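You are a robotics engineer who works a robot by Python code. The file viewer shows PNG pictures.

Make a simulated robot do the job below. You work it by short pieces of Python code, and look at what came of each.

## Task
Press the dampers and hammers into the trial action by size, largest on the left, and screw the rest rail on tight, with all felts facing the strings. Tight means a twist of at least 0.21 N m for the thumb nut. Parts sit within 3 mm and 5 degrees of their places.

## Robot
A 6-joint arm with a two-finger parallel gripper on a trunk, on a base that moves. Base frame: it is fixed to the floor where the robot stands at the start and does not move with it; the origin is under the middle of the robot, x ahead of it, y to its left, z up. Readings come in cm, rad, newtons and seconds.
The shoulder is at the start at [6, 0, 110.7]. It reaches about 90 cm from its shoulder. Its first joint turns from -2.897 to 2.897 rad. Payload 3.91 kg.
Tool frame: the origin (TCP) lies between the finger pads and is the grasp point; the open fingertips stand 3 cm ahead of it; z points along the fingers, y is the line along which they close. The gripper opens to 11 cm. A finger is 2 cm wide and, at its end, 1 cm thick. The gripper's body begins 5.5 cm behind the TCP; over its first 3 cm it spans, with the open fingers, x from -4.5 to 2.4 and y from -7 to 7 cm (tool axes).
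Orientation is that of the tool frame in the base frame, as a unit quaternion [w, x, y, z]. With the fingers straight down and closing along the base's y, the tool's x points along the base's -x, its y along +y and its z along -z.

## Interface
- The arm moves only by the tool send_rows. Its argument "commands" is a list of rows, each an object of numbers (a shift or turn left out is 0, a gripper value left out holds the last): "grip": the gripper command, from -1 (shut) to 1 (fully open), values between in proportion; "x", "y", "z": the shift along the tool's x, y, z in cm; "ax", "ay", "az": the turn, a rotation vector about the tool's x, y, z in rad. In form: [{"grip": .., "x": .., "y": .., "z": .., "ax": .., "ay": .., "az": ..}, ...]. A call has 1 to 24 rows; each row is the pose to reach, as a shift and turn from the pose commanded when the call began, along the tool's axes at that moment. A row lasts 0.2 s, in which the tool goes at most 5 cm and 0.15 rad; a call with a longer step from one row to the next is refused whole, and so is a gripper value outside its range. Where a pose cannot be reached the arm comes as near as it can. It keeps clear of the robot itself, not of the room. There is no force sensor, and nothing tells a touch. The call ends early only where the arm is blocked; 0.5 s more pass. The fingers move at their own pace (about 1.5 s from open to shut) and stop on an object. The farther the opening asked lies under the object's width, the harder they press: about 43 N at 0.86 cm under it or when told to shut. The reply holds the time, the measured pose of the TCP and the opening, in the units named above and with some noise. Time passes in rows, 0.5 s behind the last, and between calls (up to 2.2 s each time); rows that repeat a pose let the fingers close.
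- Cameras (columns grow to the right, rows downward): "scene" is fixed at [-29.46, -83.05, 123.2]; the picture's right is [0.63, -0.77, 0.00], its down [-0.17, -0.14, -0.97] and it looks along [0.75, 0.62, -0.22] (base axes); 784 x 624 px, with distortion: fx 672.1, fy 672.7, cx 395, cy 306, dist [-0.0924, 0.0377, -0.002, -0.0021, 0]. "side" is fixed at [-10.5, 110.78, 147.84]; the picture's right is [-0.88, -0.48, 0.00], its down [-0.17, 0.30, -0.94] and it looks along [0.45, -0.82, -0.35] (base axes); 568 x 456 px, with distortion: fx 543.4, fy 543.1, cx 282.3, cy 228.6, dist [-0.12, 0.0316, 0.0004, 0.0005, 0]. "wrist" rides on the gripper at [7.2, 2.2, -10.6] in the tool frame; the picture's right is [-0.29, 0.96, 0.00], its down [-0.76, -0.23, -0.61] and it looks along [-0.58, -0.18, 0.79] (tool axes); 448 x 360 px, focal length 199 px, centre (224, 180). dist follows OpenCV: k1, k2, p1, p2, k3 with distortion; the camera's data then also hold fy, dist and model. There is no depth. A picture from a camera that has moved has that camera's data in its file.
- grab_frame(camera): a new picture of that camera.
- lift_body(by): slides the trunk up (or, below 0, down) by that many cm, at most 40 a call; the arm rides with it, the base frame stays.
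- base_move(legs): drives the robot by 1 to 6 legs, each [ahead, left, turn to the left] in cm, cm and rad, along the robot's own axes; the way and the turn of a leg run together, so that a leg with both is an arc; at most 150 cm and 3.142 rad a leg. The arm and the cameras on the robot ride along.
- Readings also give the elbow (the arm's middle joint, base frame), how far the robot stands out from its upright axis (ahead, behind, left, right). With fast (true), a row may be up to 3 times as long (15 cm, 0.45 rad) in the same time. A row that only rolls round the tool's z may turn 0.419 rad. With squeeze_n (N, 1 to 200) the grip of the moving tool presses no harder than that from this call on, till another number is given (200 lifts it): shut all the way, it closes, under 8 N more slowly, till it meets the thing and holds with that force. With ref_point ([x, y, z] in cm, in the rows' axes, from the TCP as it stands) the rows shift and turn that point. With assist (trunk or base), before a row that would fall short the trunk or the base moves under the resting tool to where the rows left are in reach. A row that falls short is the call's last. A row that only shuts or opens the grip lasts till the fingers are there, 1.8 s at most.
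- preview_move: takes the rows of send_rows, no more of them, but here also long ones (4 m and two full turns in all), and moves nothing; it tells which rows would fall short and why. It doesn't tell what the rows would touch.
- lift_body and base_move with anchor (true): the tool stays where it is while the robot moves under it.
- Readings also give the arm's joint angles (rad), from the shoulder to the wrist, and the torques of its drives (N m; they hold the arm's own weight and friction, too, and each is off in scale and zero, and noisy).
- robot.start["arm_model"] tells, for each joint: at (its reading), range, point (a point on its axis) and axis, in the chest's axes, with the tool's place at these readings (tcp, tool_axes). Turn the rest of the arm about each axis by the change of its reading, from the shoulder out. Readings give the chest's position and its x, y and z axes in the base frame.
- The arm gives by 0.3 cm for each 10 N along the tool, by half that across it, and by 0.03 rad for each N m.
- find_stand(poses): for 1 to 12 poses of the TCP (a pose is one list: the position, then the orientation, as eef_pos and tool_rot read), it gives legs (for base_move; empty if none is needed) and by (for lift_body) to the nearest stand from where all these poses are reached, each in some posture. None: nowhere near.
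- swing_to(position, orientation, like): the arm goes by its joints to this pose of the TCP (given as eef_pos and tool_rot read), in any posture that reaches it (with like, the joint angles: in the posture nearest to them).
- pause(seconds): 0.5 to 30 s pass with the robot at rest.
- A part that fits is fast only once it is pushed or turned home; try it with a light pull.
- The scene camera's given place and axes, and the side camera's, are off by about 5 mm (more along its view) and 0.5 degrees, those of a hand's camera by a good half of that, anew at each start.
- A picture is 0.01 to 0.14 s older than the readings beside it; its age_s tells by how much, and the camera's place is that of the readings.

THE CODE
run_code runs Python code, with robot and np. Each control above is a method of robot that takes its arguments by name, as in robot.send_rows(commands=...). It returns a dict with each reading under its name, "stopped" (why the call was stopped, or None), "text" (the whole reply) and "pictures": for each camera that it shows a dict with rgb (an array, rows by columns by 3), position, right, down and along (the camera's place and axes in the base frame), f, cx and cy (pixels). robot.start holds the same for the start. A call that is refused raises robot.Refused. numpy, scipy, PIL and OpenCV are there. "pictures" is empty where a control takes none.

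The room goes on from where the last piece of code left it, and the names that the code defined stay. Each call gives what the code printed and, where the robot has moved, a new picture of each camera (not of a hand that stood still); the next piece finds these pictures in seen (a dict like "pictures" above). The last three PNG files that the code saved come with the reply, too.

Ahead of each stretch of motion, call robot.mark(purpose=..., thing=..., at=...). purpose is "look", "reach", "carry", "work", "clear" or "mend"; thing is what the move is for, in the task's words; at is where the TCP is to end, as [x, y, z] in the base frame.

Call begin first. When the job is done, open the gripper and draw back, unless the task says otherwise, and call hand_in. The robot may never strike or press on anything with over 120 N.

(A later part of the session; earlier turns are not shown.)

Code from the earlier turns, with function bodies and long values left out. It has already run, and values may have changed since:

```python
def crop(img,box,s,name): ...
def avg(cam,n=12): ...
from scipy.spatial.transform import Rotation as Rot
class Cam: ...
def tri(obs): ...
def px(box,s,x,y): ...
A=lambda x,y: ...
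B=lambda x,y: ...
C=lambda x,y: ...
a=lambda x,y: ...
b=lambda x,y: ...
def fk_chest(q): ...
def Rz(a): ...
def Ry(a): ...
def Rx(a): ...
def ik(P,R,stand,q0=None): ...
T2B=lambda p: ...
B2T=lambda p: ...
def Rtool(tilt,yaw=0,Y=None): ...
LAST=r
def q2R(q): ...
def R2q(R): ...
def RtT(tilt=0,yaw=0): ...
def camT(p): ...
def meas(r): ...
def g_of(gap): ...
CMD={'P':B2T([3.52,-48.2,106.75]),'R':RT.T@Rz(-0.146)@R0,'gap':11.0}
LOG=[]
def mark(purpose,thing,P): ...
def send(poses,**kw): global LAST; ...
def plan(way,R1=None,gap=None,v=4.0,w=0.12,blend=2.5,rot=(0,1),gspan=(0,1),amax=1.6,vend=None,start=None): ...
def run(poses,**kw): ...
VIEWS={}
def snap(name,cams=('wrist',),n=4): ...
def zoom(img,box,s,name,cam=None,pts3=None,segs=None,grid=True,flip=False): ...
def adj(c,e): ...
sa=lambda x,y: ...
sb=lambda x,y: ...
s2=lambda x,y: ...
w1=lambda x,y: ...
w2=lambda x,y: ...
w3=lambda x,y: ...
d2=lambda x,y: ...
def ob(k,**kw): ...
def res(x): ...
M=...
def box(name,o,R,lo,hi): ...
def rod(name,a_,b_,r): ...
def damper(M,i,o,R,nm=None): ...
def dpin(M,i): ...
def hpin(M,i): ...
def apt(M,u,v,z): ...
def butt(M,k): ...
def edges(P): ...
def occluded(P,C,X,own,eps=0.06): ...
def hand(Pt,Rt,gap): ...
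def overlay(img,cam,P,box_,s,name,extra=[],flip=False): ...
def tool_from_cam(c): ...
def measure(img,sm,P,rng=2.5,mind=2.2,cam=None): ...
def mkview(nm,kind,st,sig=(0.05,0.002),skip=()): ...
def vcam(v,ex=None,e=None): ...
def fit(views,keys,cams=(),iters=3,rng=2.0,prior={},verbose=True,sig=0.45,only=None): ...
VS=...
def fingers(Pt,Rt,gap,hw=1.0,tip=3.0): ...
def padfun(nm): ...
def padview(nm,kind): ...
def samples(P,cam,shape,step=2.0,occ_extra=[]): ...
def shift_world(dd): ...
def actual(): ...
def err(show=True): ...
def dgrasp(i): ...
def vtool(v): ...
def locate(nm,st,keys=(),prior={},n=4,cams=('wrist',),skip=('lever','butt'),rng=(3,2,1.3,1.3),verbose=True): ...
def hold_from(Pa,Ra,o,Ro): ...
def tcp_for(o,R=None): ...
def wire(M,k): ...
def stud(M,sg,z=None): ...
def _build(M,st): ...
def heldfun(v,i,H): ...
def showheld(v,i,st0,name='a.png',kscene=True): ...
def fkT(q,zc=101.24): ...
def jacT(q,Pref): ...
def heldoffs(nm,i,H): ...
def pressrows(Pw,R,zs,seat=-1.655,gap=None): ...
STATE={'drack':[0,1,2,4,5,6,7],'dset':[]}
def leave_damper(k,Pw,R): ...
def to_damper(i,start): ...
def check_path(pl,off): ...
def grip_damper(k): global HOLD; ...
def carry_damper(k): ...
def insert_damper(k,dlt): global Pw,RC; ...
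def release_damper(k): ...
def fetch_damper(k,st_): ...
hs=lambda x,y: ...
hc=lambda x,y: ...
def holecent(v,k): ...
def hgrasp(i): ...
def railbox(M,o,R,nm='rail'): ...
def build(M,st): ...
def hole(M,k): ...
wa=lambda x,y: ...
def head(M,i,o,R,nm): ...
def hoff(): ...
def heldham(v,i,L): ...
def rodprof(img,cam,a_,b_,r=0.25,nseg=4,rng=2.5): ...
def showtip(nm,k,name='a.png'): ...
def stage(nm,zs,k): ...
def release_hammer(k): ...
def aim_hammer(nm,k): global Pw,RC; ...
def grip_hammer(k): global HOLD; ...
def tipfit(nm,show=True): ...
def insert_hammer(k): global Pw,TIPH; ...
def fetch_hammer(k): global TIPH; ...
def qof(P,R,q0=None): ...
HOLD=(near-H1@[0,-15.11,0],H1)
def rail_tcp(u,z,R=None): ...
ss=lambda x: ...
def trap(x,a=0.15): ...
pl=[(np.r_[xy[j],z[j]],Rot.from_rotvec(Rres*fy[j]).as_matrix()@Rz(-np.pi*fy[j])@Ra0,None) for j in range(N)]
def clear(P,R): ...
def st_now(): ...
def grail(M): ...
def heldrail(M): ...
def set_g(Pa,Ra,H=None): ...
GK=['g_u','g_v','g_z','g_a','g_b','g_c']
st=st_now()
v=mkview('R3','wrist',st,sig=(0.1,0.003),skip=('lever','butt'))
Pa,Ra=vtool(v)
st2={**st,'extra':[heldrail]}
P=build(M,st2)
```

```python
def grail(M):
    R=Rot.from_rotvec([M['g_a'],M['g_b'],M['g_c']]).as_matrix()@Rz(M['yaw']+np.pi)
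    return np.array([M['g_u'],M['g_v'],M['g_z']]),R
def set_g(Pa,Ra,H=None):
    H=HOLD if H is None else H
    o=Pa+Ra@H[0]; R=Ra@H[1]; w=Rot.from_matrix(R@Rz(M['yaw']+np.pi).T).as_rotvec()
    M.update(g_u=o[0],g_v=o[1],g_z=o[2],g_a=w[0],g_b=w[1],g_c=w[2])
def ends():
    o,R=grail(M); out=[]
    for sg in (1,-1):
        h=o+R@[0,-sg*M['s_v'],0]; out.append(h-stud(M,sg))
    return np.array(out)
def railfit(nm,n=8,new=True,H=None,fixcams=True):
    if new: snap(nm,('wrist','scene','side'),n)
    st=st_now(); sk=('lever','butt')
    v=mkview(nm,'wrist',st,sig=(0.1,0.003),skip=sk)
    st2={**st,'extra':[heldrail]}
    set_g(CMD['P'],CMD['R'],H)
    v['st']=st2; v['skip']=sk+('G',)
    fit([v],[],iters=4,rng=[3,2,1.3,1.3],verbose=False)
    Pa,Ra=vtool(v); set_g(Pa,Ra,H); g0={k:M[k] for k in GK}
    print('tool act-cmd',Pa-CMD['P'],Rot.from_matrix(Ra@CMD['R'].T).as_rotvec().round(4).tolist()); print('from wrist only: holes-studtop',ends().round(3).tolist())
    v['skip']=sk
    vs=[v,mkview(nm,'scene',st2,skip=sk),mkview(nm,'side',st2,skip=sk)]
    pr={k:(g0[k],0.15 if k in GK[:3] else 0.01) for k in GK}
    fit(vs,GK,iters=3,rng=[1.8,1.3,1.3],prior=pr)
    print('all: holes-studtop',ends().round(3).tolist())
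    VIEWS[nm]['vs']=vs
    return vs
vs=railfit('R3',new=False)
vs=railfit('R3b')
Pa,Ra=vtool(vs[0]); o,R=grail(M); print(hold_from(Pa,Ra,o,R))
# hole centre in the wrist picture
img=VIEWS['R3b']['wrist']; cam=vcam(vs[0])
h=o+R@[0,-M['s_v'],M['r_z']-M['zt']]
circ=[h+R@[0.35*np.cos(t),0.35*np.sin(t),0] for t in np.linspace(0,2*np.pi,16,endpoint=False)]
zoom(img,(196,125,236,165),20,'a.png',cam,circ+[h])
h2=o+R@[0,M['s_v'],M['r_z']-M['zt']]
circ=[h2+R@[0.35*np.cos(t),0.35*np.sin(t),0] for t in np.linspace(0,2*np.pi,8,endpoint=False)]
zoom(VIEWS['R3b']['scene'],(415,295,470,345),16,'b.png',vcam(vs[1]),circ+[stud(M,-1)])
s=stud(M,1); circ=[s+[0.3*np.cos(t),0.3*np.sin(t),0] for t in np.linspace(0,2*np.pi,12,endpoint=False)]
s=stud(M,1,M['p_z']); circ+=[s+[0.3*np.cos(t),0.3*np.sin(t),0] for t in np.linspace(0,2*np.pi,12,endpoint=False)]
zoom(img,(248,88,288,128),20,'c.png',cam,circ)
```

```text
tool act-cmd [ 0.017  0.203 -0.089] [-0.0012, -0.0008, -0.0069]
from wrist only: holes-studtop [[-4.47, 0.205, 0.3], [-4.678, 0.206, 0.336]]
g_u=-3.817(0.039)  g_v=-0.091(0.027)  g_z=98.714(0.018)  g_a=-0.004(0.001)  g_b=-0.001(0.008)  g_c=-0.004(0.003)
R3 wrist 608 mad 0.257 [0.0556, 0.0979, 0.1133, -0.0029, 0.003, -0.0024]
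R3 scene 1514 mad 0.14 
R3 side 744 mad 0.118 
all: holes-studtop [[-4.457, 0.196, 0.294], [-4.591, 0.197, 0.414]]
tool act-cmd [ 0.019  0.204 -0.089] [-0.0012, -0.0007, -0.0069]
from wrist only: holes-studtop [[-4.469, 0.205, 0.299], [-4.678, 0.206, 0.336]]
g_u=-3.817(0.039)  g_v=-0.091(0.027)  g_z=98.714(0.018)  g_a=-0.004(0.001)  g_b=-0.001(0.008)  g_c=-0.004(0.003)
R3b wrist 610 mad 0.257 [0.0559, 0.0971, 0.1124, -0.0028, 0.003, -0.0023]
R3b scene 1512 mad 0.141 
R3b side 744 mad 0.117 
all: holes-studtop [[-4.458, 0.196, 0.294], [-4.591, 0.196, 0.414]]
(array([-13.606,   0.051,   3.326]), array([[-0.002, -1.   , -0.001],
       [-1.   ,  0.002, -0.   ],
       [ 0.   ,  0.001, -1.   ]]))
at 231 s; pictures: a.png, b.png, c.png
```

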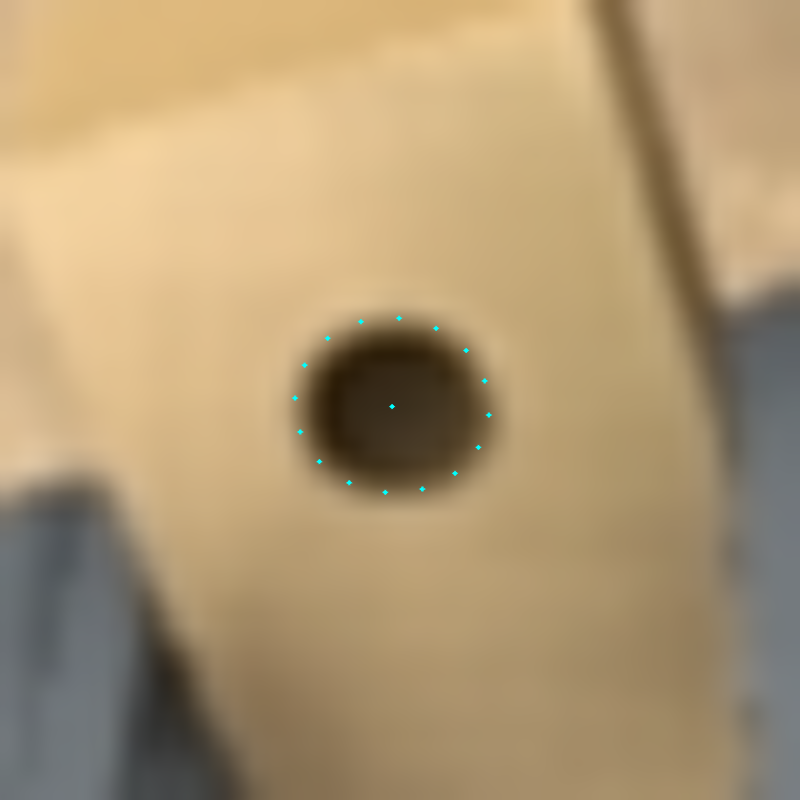

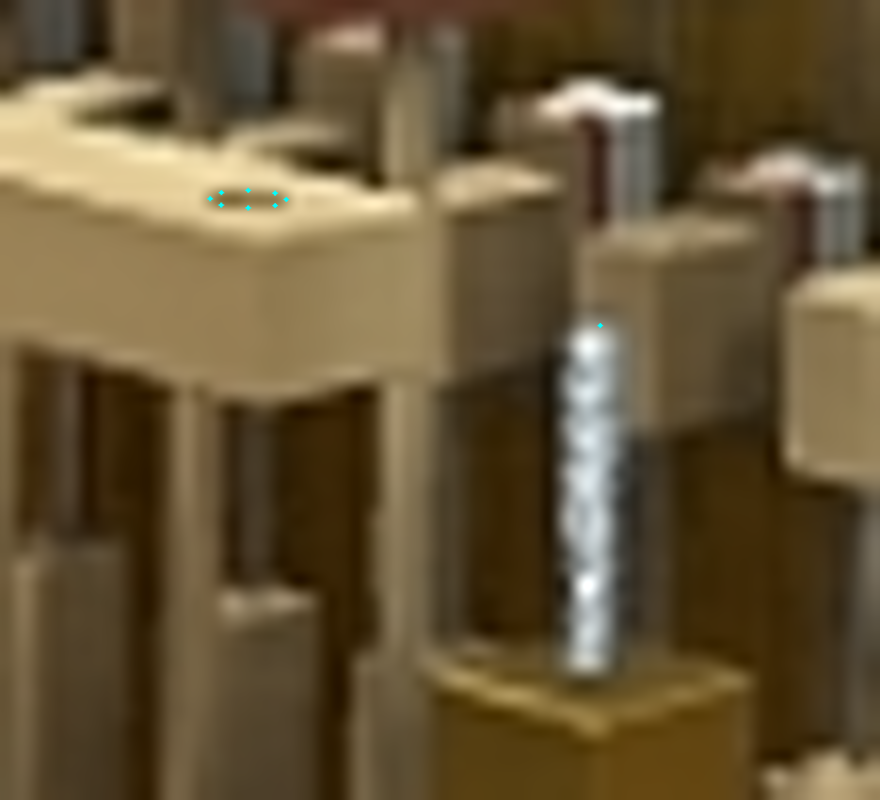

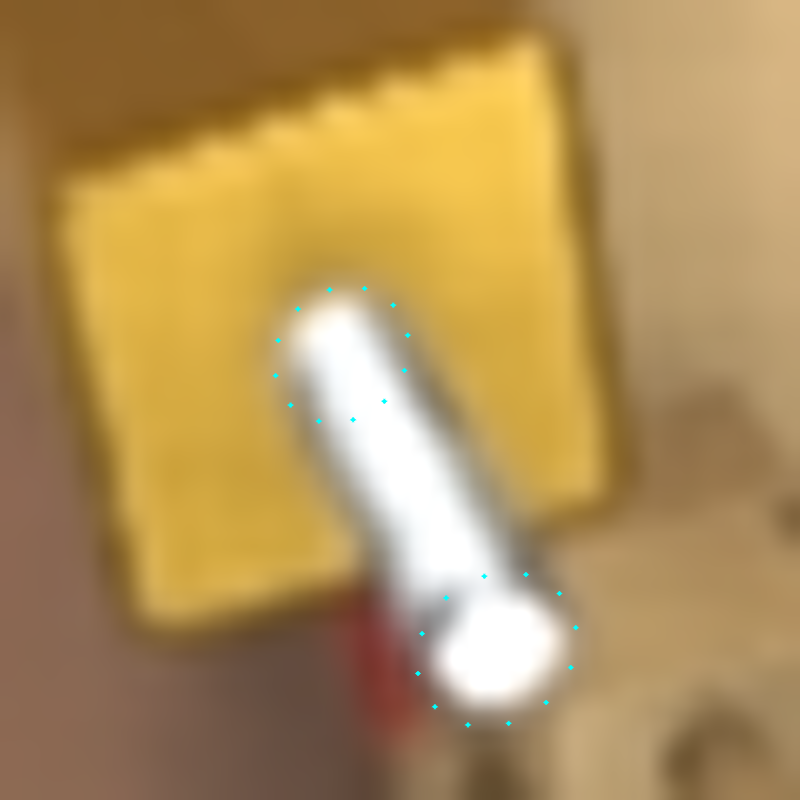

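```python
HOLD2=hold_from(Pa,Ra,o,R)
def rail_pose(u,z,v=0,roll=0,yaw=0,H=None):
    H=HOLD2 if H is None else H
    Rr=Rot.from_rotvec([roll,0,yaw]).as_matrix()@Rz(M['yaw']+np.pi); Rt=Rr@H[1].T
    return apt(M,u,v,z)-Rt@H[0],Rt
e=Pa-CMD['P']; w=Rot.from_matrix(Ra@CMD['R'].T).as_rotvec()
Pd,Rd=rail_pose(-1.75,98.6)
ee=0.5*e+0.5*np.array([0.05,0.03,0.08]); ww=0.5*w
Pc=Pd-ee; Rc=Rot.from_rotvec(-ww).as_matrix()@Rd
print(Pc,Rot.from_matrix(Rc@CMD['R'].T).as_rotvec().round(4))
mark('carry','rest rail',rail_pose(0,M['p_z'])[0])
r=send(plan([Pc],Rc,v=1.2,amax=0.6))
vs=railfit('R4',H=HOLD2)
```

```text
[ -1.077  13.207 101.914] [0.003 0.001 0.001]
t 232.3 n 4 cmd [ -1.077  13.207 101.914] meas-cmd [0.116 0.195 0.086] rot [-0.005 -0.001 -0.003] gap 2.1 
tool act-cmd [-0.039  0.196  0.067] [-0.0045, -0.0009, -0.0062]
from wrist only: holes-studtop [[-1.814, 0.068, 0.301], [-1.9, 0.069, 0.42]]
g_u=-1.173(0.040)  g_v=-0.227(0.023)  g_z=98.680(0.018)  g_a=-0.002(0.002)  g_b=-0.001(0.009)  g_c=-0.005(0.003)
R4 wrist 595 mad 0.246 [-0.1623, 0.0719, 0.0943, -0.0007, 0.0006, -0.0028]
R4 scene 1519 mad 0.141 
R4 side 758 mad 0.118 
all: holes-studtop [[-1.812, 0.06, 0.288], [-1.949, 0.06, 0.352]]
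at 232 s; pictures: scene, wrist, side
```

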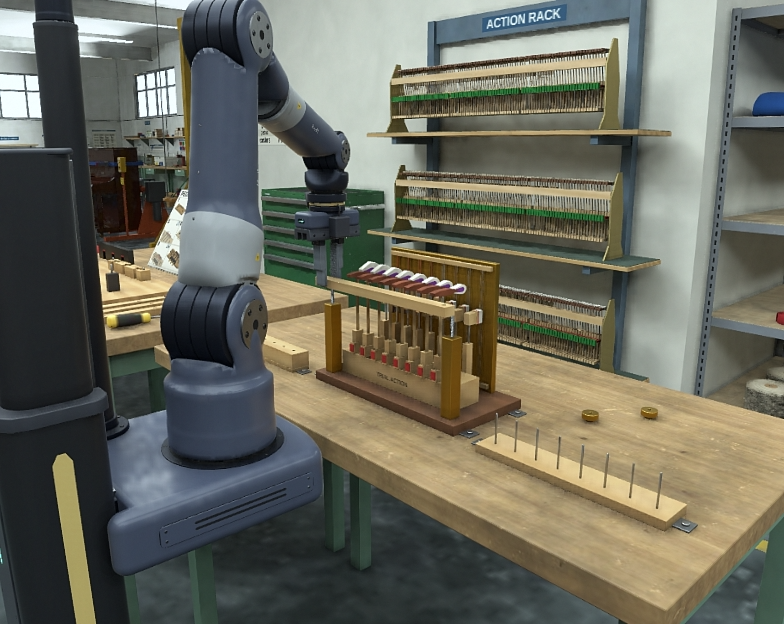

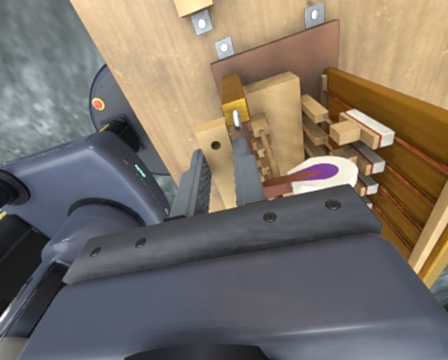

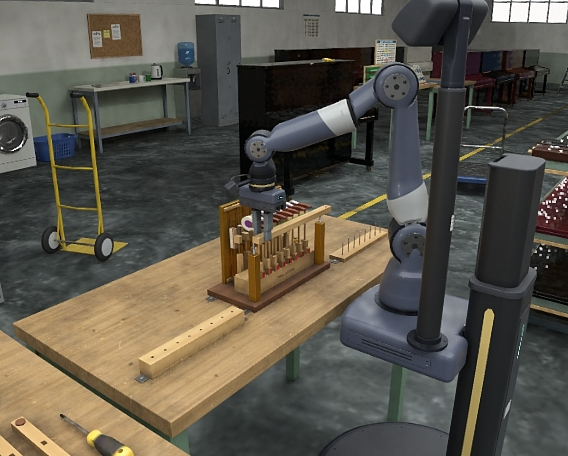

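```python
def rail_step(u,z,v=0,roll=0,yaw=0,gain=1):
    """commanded pose that takes the measured rail to the wanted place, errors taken as persistent"""
    o,R=grail(M); Rr=Rot.from_rotvec([roll,M['g_b'],yaw]).as_matrix()@Rz(M['yaw']+np.pi)
    D=Rr@R.T; Pa,Ra=vtool(vs[0]); Pn=apt(M,u,v,z)+D@(Pa-o)
    return CMD['P']+(Pn-Pa),D@CMD['R']
Pc,Rc=rail_step(0,98.55)
print(Pc-CMD['P'],Rot.from_matrix(Rc@CMD['R'].T).as_rotvec().round(4))
r=send(plan([Pc],Rc,v=0.6,amax=0.4))
vs=railfit('R5',H=HOLD2)
Pa,Ra=vtool(vs[0]); o,R=grail(M); print(hold_from(Pa,Ra,o,R))
P=build(M,vs[0]['st'])
overlay(VIEWS['R5']['wrist'],vcam(vs[0]),P,(170,70,290,190),8,'a.png',vs[0]['occ'])
overlay(VIEWS['R5']['scene'],vcam(VS[0]),P,(425,290,485,350),16,'b.png',vs[0]['occ'])
overlay(VIEWS['R5']['side'],vcam(VS[1]),P,(295,195,340,240),20,'c.png',vs[0]['occ'])
```

```text
[ 1.819 -0.067 -0.101] [0.002 0.    0.004]
t 233.5 n 4 cmd [  0.741  13.14  101.812] meas-cmd [0.071 0.016 0.028] rot [-0.003  0.001 -0.001] gap 2.1 
tool act-cmd [ 0.052  0.092 -0.022] [-0.0032, -0.0001, -0.0011]
from wrist only: holes-studtop [[0.078, -0.091, 0.115], [0.281, -0.09, 0.131]]
g_u=0.834(0.035)  g_v=-0.387(0.023)  g_z=98.471(0.018)  g_a=-0.000(0.002)  g_b=-0.003(0.009)  g_c=0.003(0.002)
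R5 wrist 588 mad 0.197 [-0.024, 0.1121, 0.0131, -0.0002, 0.0011, -0.0045]
R5 scene 1519 mad 0.154 
R5 side 767 mad 0.119 
all: holes-studtop [[0.083, -0.1, 0.106], [0.17, -0.1, 0.116]]
(array([-13.643,  -0.005,   3.448]), array([[ 0.001, -1.   , -0.002],
       [-1.   , -0.001, -0.004],
       [ 0.004,  0.002, -1.   ]]))
at 233 s; pictures: scene, wrist, side, a.png, b.png, c.png
```

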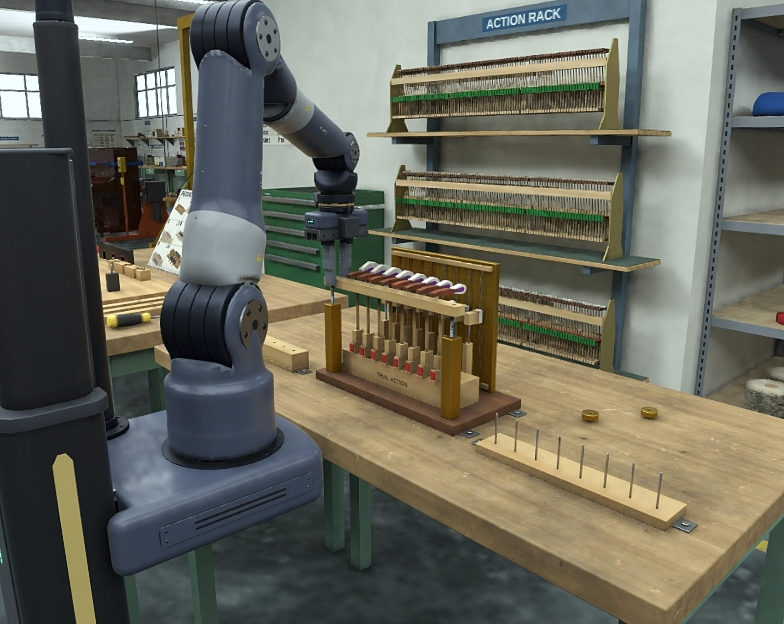

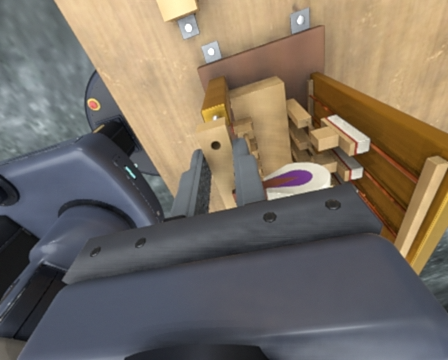

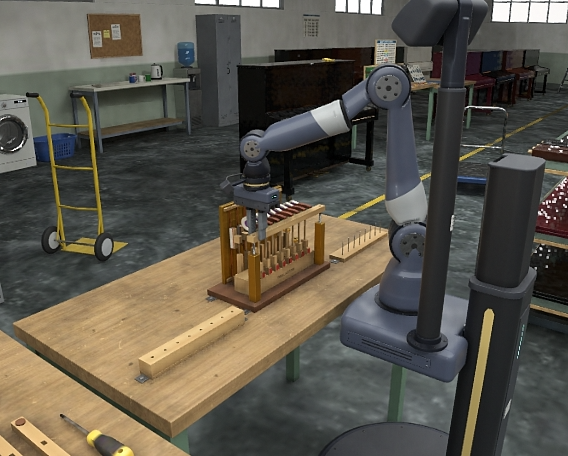

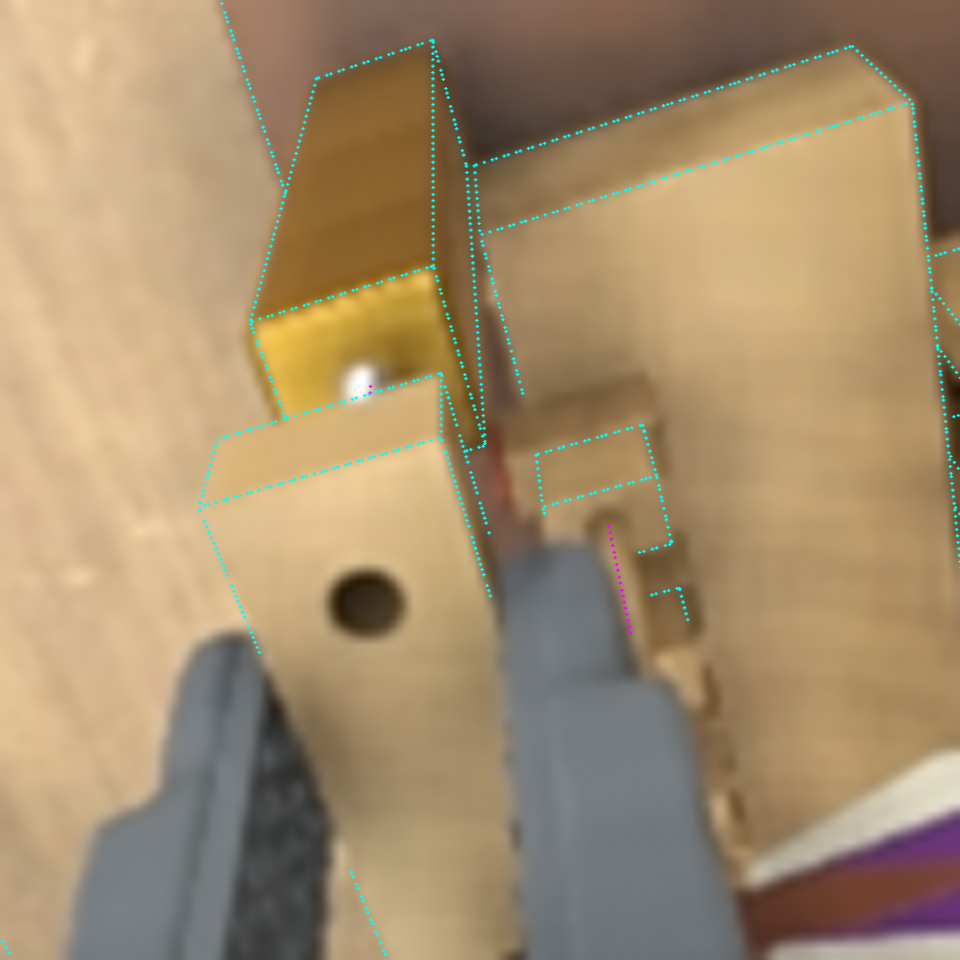

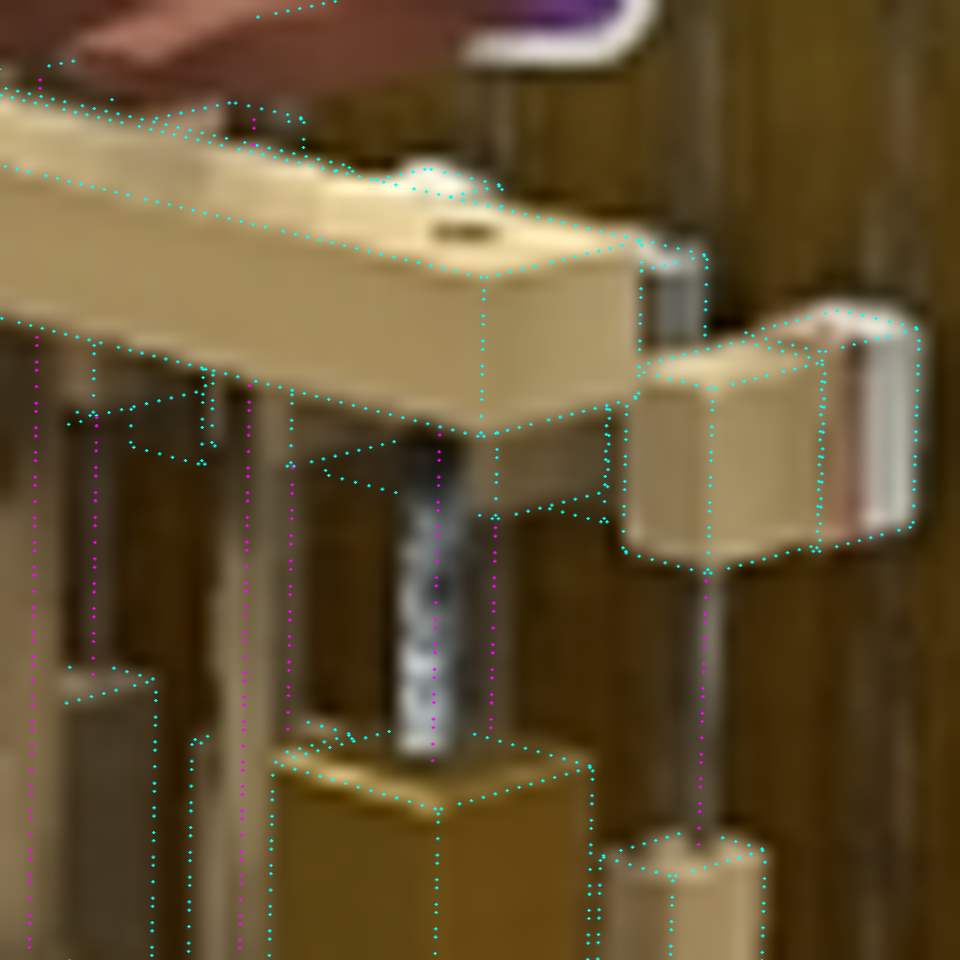

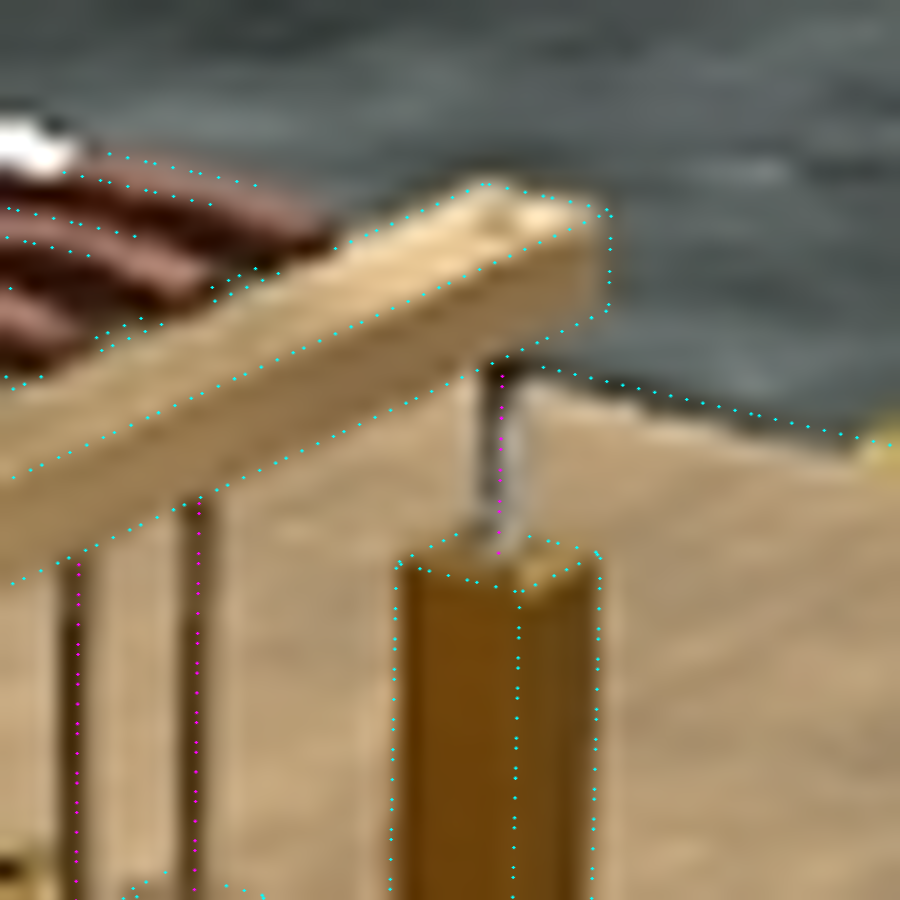

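```python
M['g_c']+=0.0007; M['g_u']+=0.01
Pc,Rc=rail_step(0,98.52)
print(Pc-CMD['P'],Rot.from_matrix(Rc@CMD['R'].T).as_rotvec().round(4))
r=send([(Pc,Rc,None)])
vs=railfit('R6',H=HOLD2)
Pa,Ra=vtool(vs[0]); o,R=grail(M); print(hold_from(Pa,Ra,o,R))
def holemark(nm):
    o,R=grail(M); img=VIEWS[nm]['scene'].astype(float).mean(2); cam=vcam(VS[0])
    h=o+R@[0,M['s_v'],M['r_z']-M['zt']]; uv=cam.proj(h); x0,y0=int(round(uv[0])),int(round(uv[1]))
    sub=img[y0-1:y0+2,x0-4:x0+5]; w=np.maximum(0,np.percentile(sub,75)-sub-15)
    xm=(w.sum(0)*np.arange(x0-4,x0+5)).sum()/w.sum()
    print('far hole mark x',round(xm,2),'model',uv.round(2),'above stud',cam.proj(stud(M,-1,h[2])).round(2))
    img=VIEWS[nm]['wrist'].astype(float).mean(2); cam=vcam(VIEWS[nm]['vs'][0])
    h=o+R@[0,-M['s_v'],M['r_z']-M['zt']]; uv=cam.proj(h); x0,y0=int(round(uv[0])),int(round(uv[1]))
    sub=img[y0-7:y0+8,x0-7:x0+8]; w=np.clip((140-sub)/60,0,1); yy,xx=np.mgrid[y0-7:y0+8,x0-7:x0+8]
    c=np.array([(w*xx).sum(),(w*yy).sum()])/w.sum(); print('near hole',c.round(2),uv.round(2),(cam.onplane(c,h[2],2)-stud(M,1))[:2].round(3))
holemark('R6')
P=build(M,vs[0]['st'])
overlay(VIEWS['R6']['wrist'],vcam(vs[0]),P,(170,70,290,190),8,'a.png',vs[0]['occ'])
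overlay(VIEWS['R6']['scene'],vcam(VS[0]),P,(425,290,485,350),16,'b.png',vs[0]['occ'])
overlay(VIEWS['R6']['side'],vcam(VS[1]),P,(295,195,340,240),20,'c.png',vs[0]['occ'])
```

```text
[-0.087  0.099  0.053] [ 0.     0.    -0.004]
t 234.0 n 1 cmd [  0.654  13.24  101.866] meas-cmd [0.132 0.166 0.014] rot [-0.006  0.001  0.003] gap 2.1 
tool act-cmd [0.033 0.13  0.07 ] [-0.0055, 0.0001, 0.0012]
from wrist only: holes-studtop [[-0.027, 0.04, 0.258], [0.139, 0.04, 0.333]]
g_u=0.730(0.031)  g_v=-0.282(0.022)  g_z=98.512(0.016)  g_a=-0.000(0.001)  g_b=-0.001(0.008)  g_c=0.005(0.002)
R6 wrist 564 mad 0.192 [-0.0674, 0.2911, 0.0079, 0.0009, 0.0015, -0.0027]
R6 scene 1530 mad 0.149 
R6 side 768 mad 0.122 
all: holes-studtop [[-0.046, 0.005, 0.151], [0.091, 0.006, 0.153]]
(array([-13.64 ,   0.017,   3.47 ]), array([[-0.001, -1.   , -0.003],
       [-1.   ,  0.001, -0.002],
       [ 0.002,  0.003, -1.   ]]))
far hole mark x 453.05 model [452.62 303.99] above stud [452.25 304.09]
near hole [215.42 145.08] [215.03 144.61] [-0.033 -0.039]
at 234 s; pictures: scene, wrist, side, a.png, b.png, c.png
```

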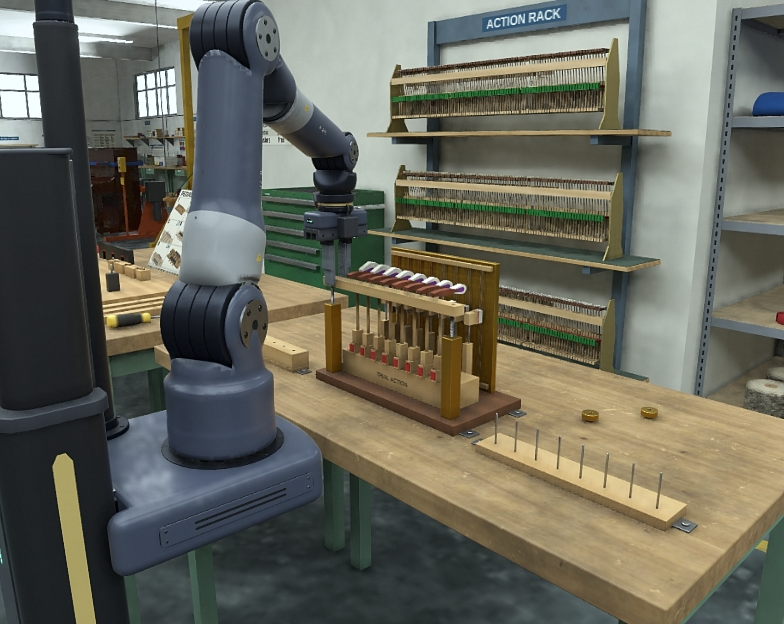

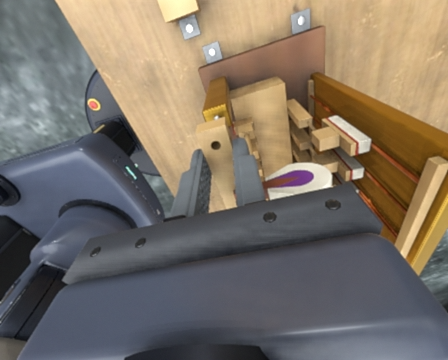

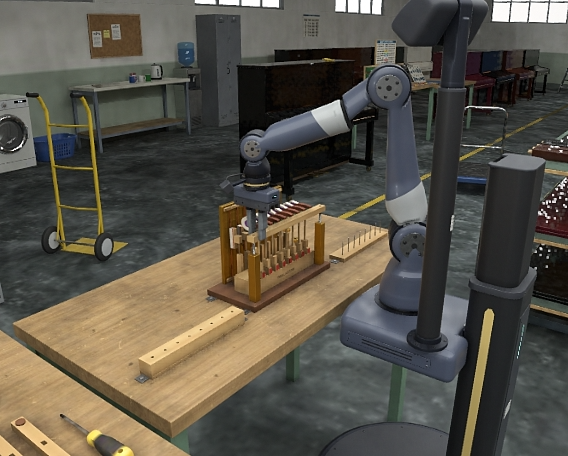

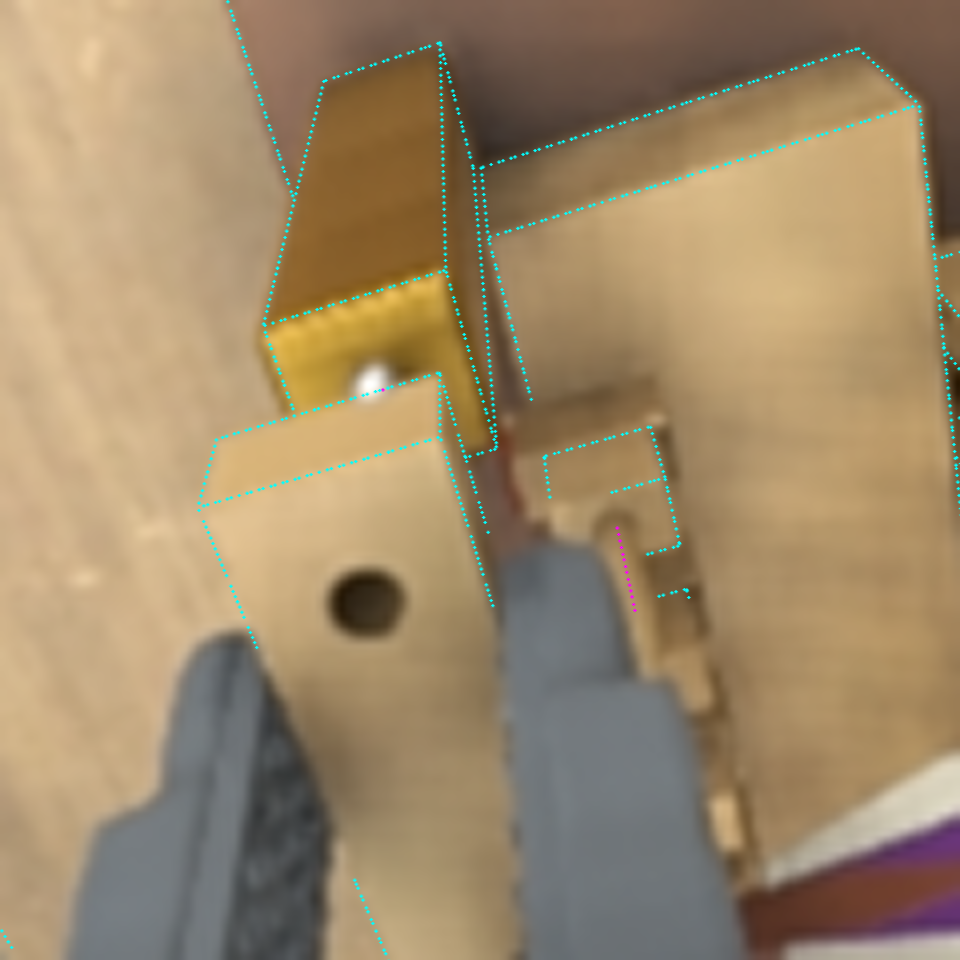

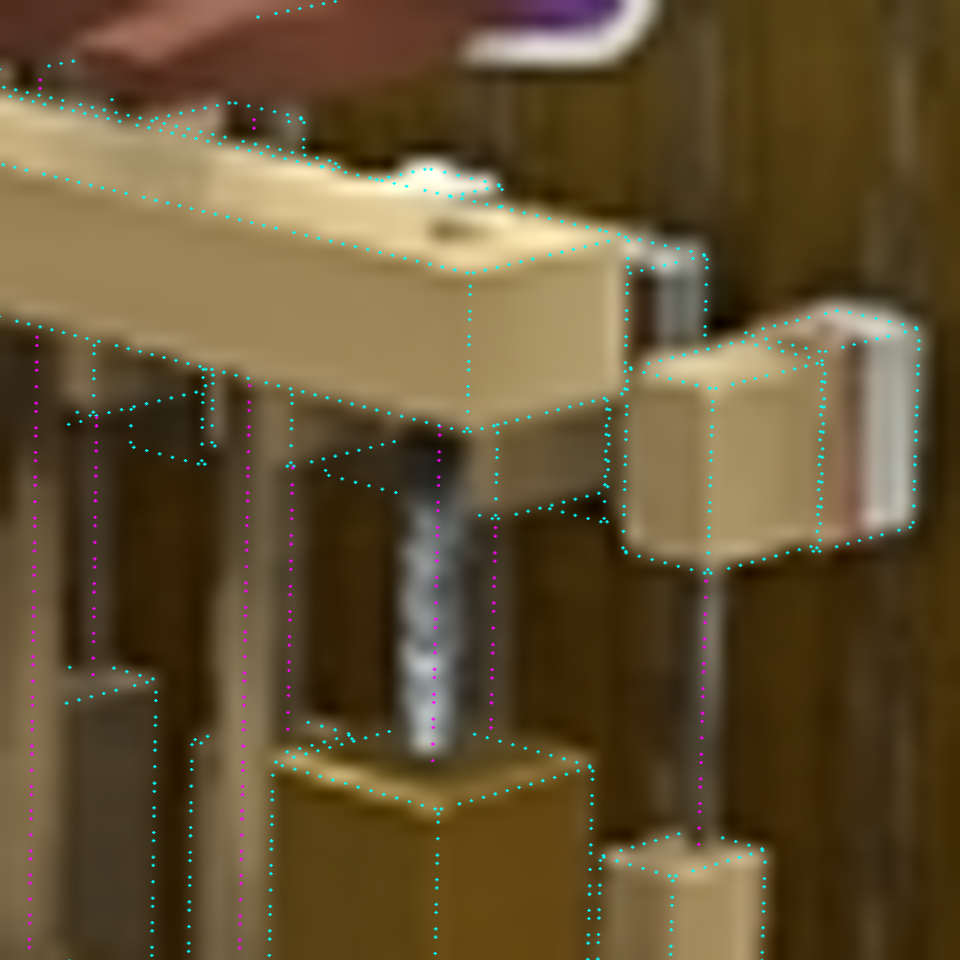

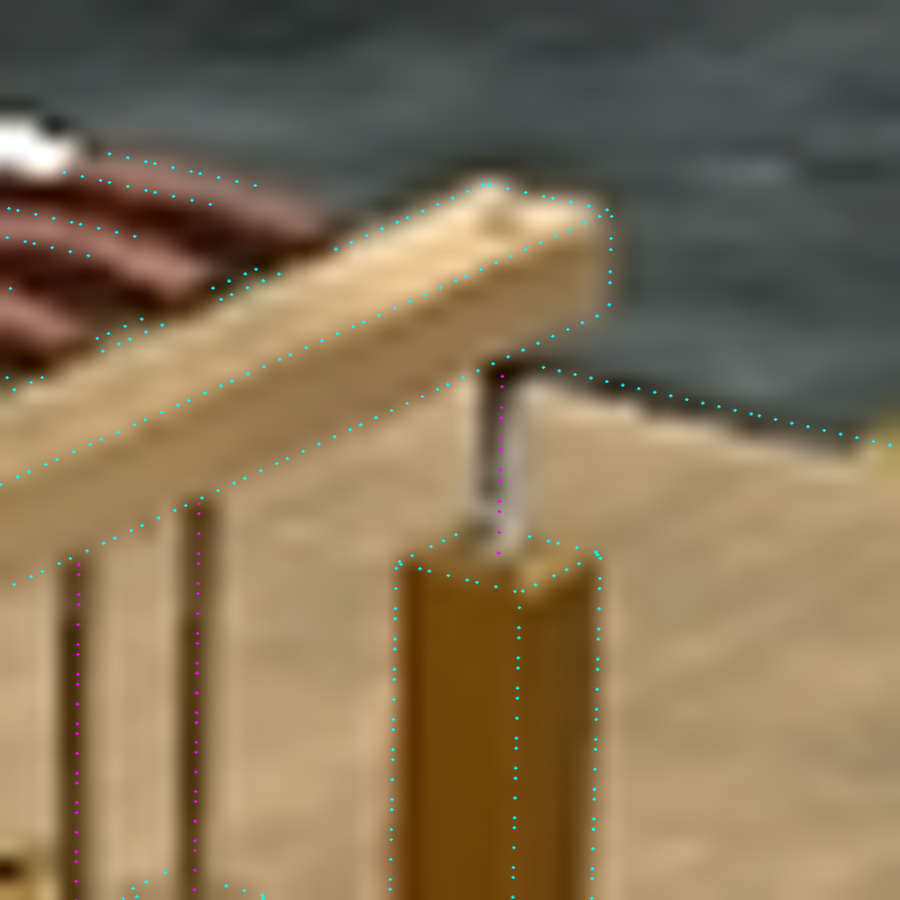

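```python
M['g_c']+=0.0007; M['g_u']+=0.01
Pc,Rc=rail_step(0,98.51)
print(Pc-CMD['P'],Rot.from_matrix(Rc@CMD['R'].T).as_rotvec().round(4))
tq0=np.array(LAST['joint torques']) if 'joint torques' in LAST else None
print([k for k in LAST])
Z=np.array([0,0,1.])
r=send([(Pc,Rc,None),(Pc-0.06*Z,Rc,None),(Pc-0.2*Z,Rc,None),(Pc-0.4*Z,Rc,None),(Pc-0.65*Z,Rc,None)])
vs=railfit('R7',H=HOLD2)
Pa,Ra=vtool(vs[0]); o,R=grail(M); print(hold_from(Pa,Ra,o,R))
holemark('R7')
for L in LOG[-4:]: print({k:v for k,v in L['r'].items() if 'torq' in k})
P=build(M,vs[0]['st'])
overlay(VIEWS['R7']['scene'],vcam(VS[0]),P,(300,250,490,360),5,'b.png',vs[0]['occ'])
```

```text
[ 0.039 -0.006 -0.001] [ 0.     0.    -0.005]
['stopped', 'text', 't', 'eef_pos', 'tool_rot', 'finger_gap', 'joint angles', 'joint torques', 'elbow', "joints allow a turn about the tool's z of", 'trunk travel left (down, up)', 'robot x, y, heading', 'stands out', 'chest position', 'chest axes', 'pictures']
t 235.4 n 5 cmd [  0.693  13.234 101.215] meas-cmd [0.149 0.068 0.045] rot [-0.002 -0.001  0.001] gap 2.1 
tool act-cmd [ 0.001  0.088 -0.204] [-0.0, -0.0043, 0.0003]
from wrist only: holes-studtop [[0.003, 0.011, -0.659], [-0.013, 0.011, -0.752]]
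g_u=0.676(0.040)  g_v=-0.240(0.023)  g_z=97.785(0.021)  g_a=0.001(0.002)  g_b=-0.008(0.009)  g_c=-0.004(0.003)
R7 wrist 603 mad 0.369 [-0.0395, 0.1001, 0.1078, -0.0022, -0.0018, -0.0029]
R7 scene 1487 mad 0.15 
R7 side 751 mad 0.121 
all: holes-studtop [[0.029, 0.047, -0.557], [-0.091, 0.047, -0.592]]
(array([-13.57 ,   0.026,   3.196]), array([[ 0.001, -1.   ,  0.001],
       [-1.   , -0.001, -0.004],
       [ 0.004, -0.001, -1.   ]]))
far hole mark x 450.56 model [451.47 308.92] above stud [452.15 308.87]
near hole [215.45 145.14] [215.08 144.95] [0.038 0.023]
{'joint torques': [0.49, -16.28, -0.73, -10.28, -0.23, 0.18, 0.17]}
{'joint torques': [0.28, -18.21, -0.72, -10.32, -0.27, 0.05, 0.21]}
{'joint torques': [0.32, -18.13, -0.41, -11.08, -0.1, 0.3, 0.19]}
{'joint torques': [1.08, -17.05, -0.66, -11.22, -0.09, 0.24, 0.18]}
at 235 s; pictures: scene, wrist, side, b.png
```

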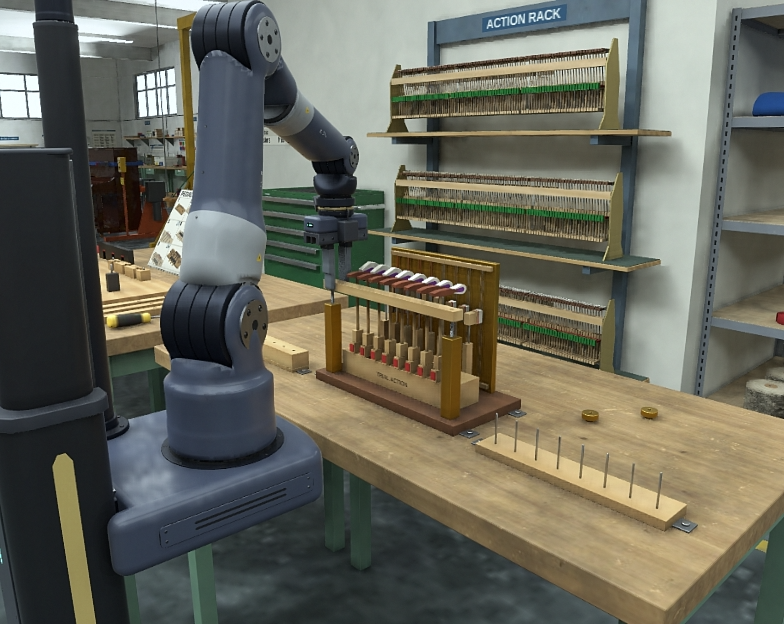

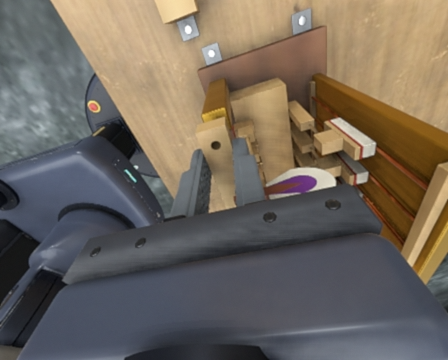

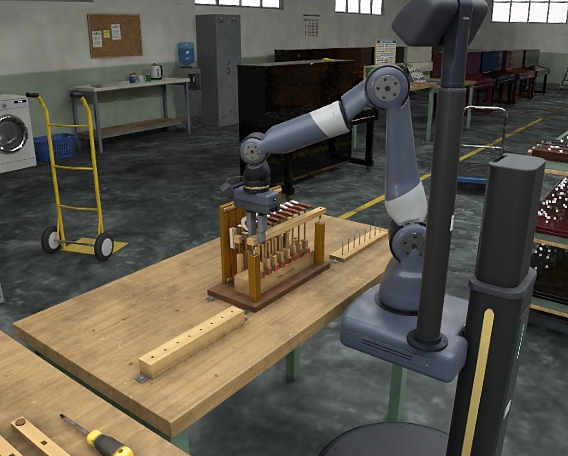

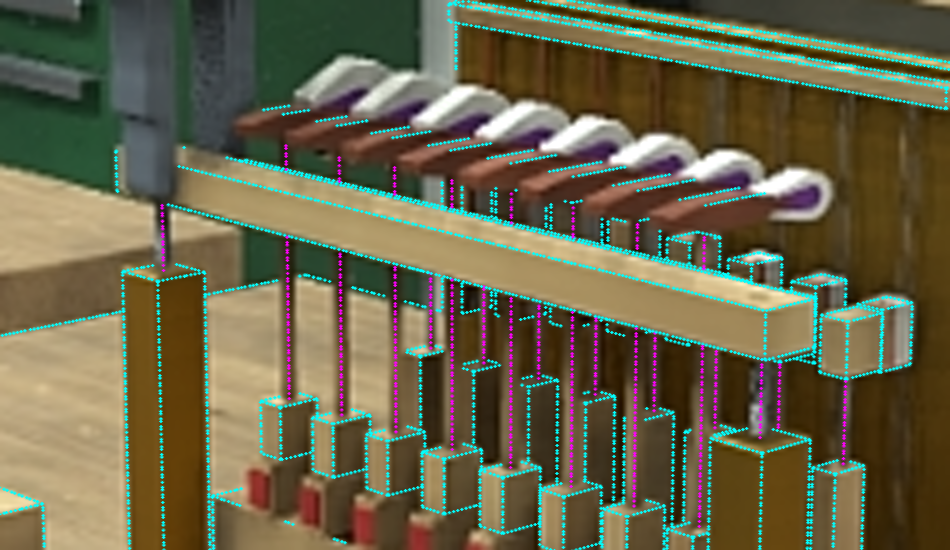

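```python
Pc=CMD['P']+np.array([-0.02,-0.03,M['p_z']-M['g_z']-0.2]); Rc=Rz(0.002)@CMD['R']
mark('carry','rest rail',Pc)
r=send(plan([Pc],Rc,v=0.55,amax=0.3))
vs=railfit('R8',H=HOLD2)
Pa,Ra=vtool(vs[0]); o,R=grail(M); print(hold_from(Pa,Ra,o,R))
print(LAST['joint torques'])
P=build(M,vs[0]['st'])
overlay(VIEWS['R8']['wrist'],vcam(vs[0]),P,(170,70,290,190),8,'a.png',vs[0]['occ'])
overlay(VIEWS['R8']['scene'],vcam(VS[0]),P,(300,250,490,360),5,'b.png',vs[0]['occ'])
overlay(VIEWS['R8']['side'],vcam(VS[1]),P,(230,185,350,275),8,'c.png',vs[0]['occ'])
```

```text
t 237.0 n 7 cmd [ 0.673 13.204 98.036] meas-cmd [0.071 0.074 0.384] rot [-0.006 -0.005  0.002] gap 2.1 
tool act-cmd [-0.034  0.133  0.323] [-0.0043, -0.0043, -0.0002]
from wrist only: holes-studtop [[-0.054, 0.011, -3.316], [-0.026, 0.011, -3.278]]
g_u=0.648(0.030)  g_v=-0.290(0.023)  g_z=95.005(0.017)  g_a=-0.001(0.002)  g_b=-0.006(0.009)  g_c=-0.001(0.002)
R8 wrist 539 mad 0.266 [-0.0714, 0.1448, 0.1311, -0.0021, 0.0007, -0.0038]
R8 scene 1488 mad 0.145 
R8 side 736 mad 0.117 
all: holes-studtop [[-0.052, -0.003, -3.372], [-0.068, -0.003, -3.338]]
(array([-13.617,   0.028,   3.381]), array([[-0.001, -1.   , -0.001],
       [-1.   ,  0.001, -0.003],
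       [ 0.003,  0.001, -1.   ]]))
[0.38, -11.02, -0.43, -5.89, 0.16, 0.22, 0.22]
at 237 s; pictures: scene, wrist, side, a.png, b.png, c.png
```

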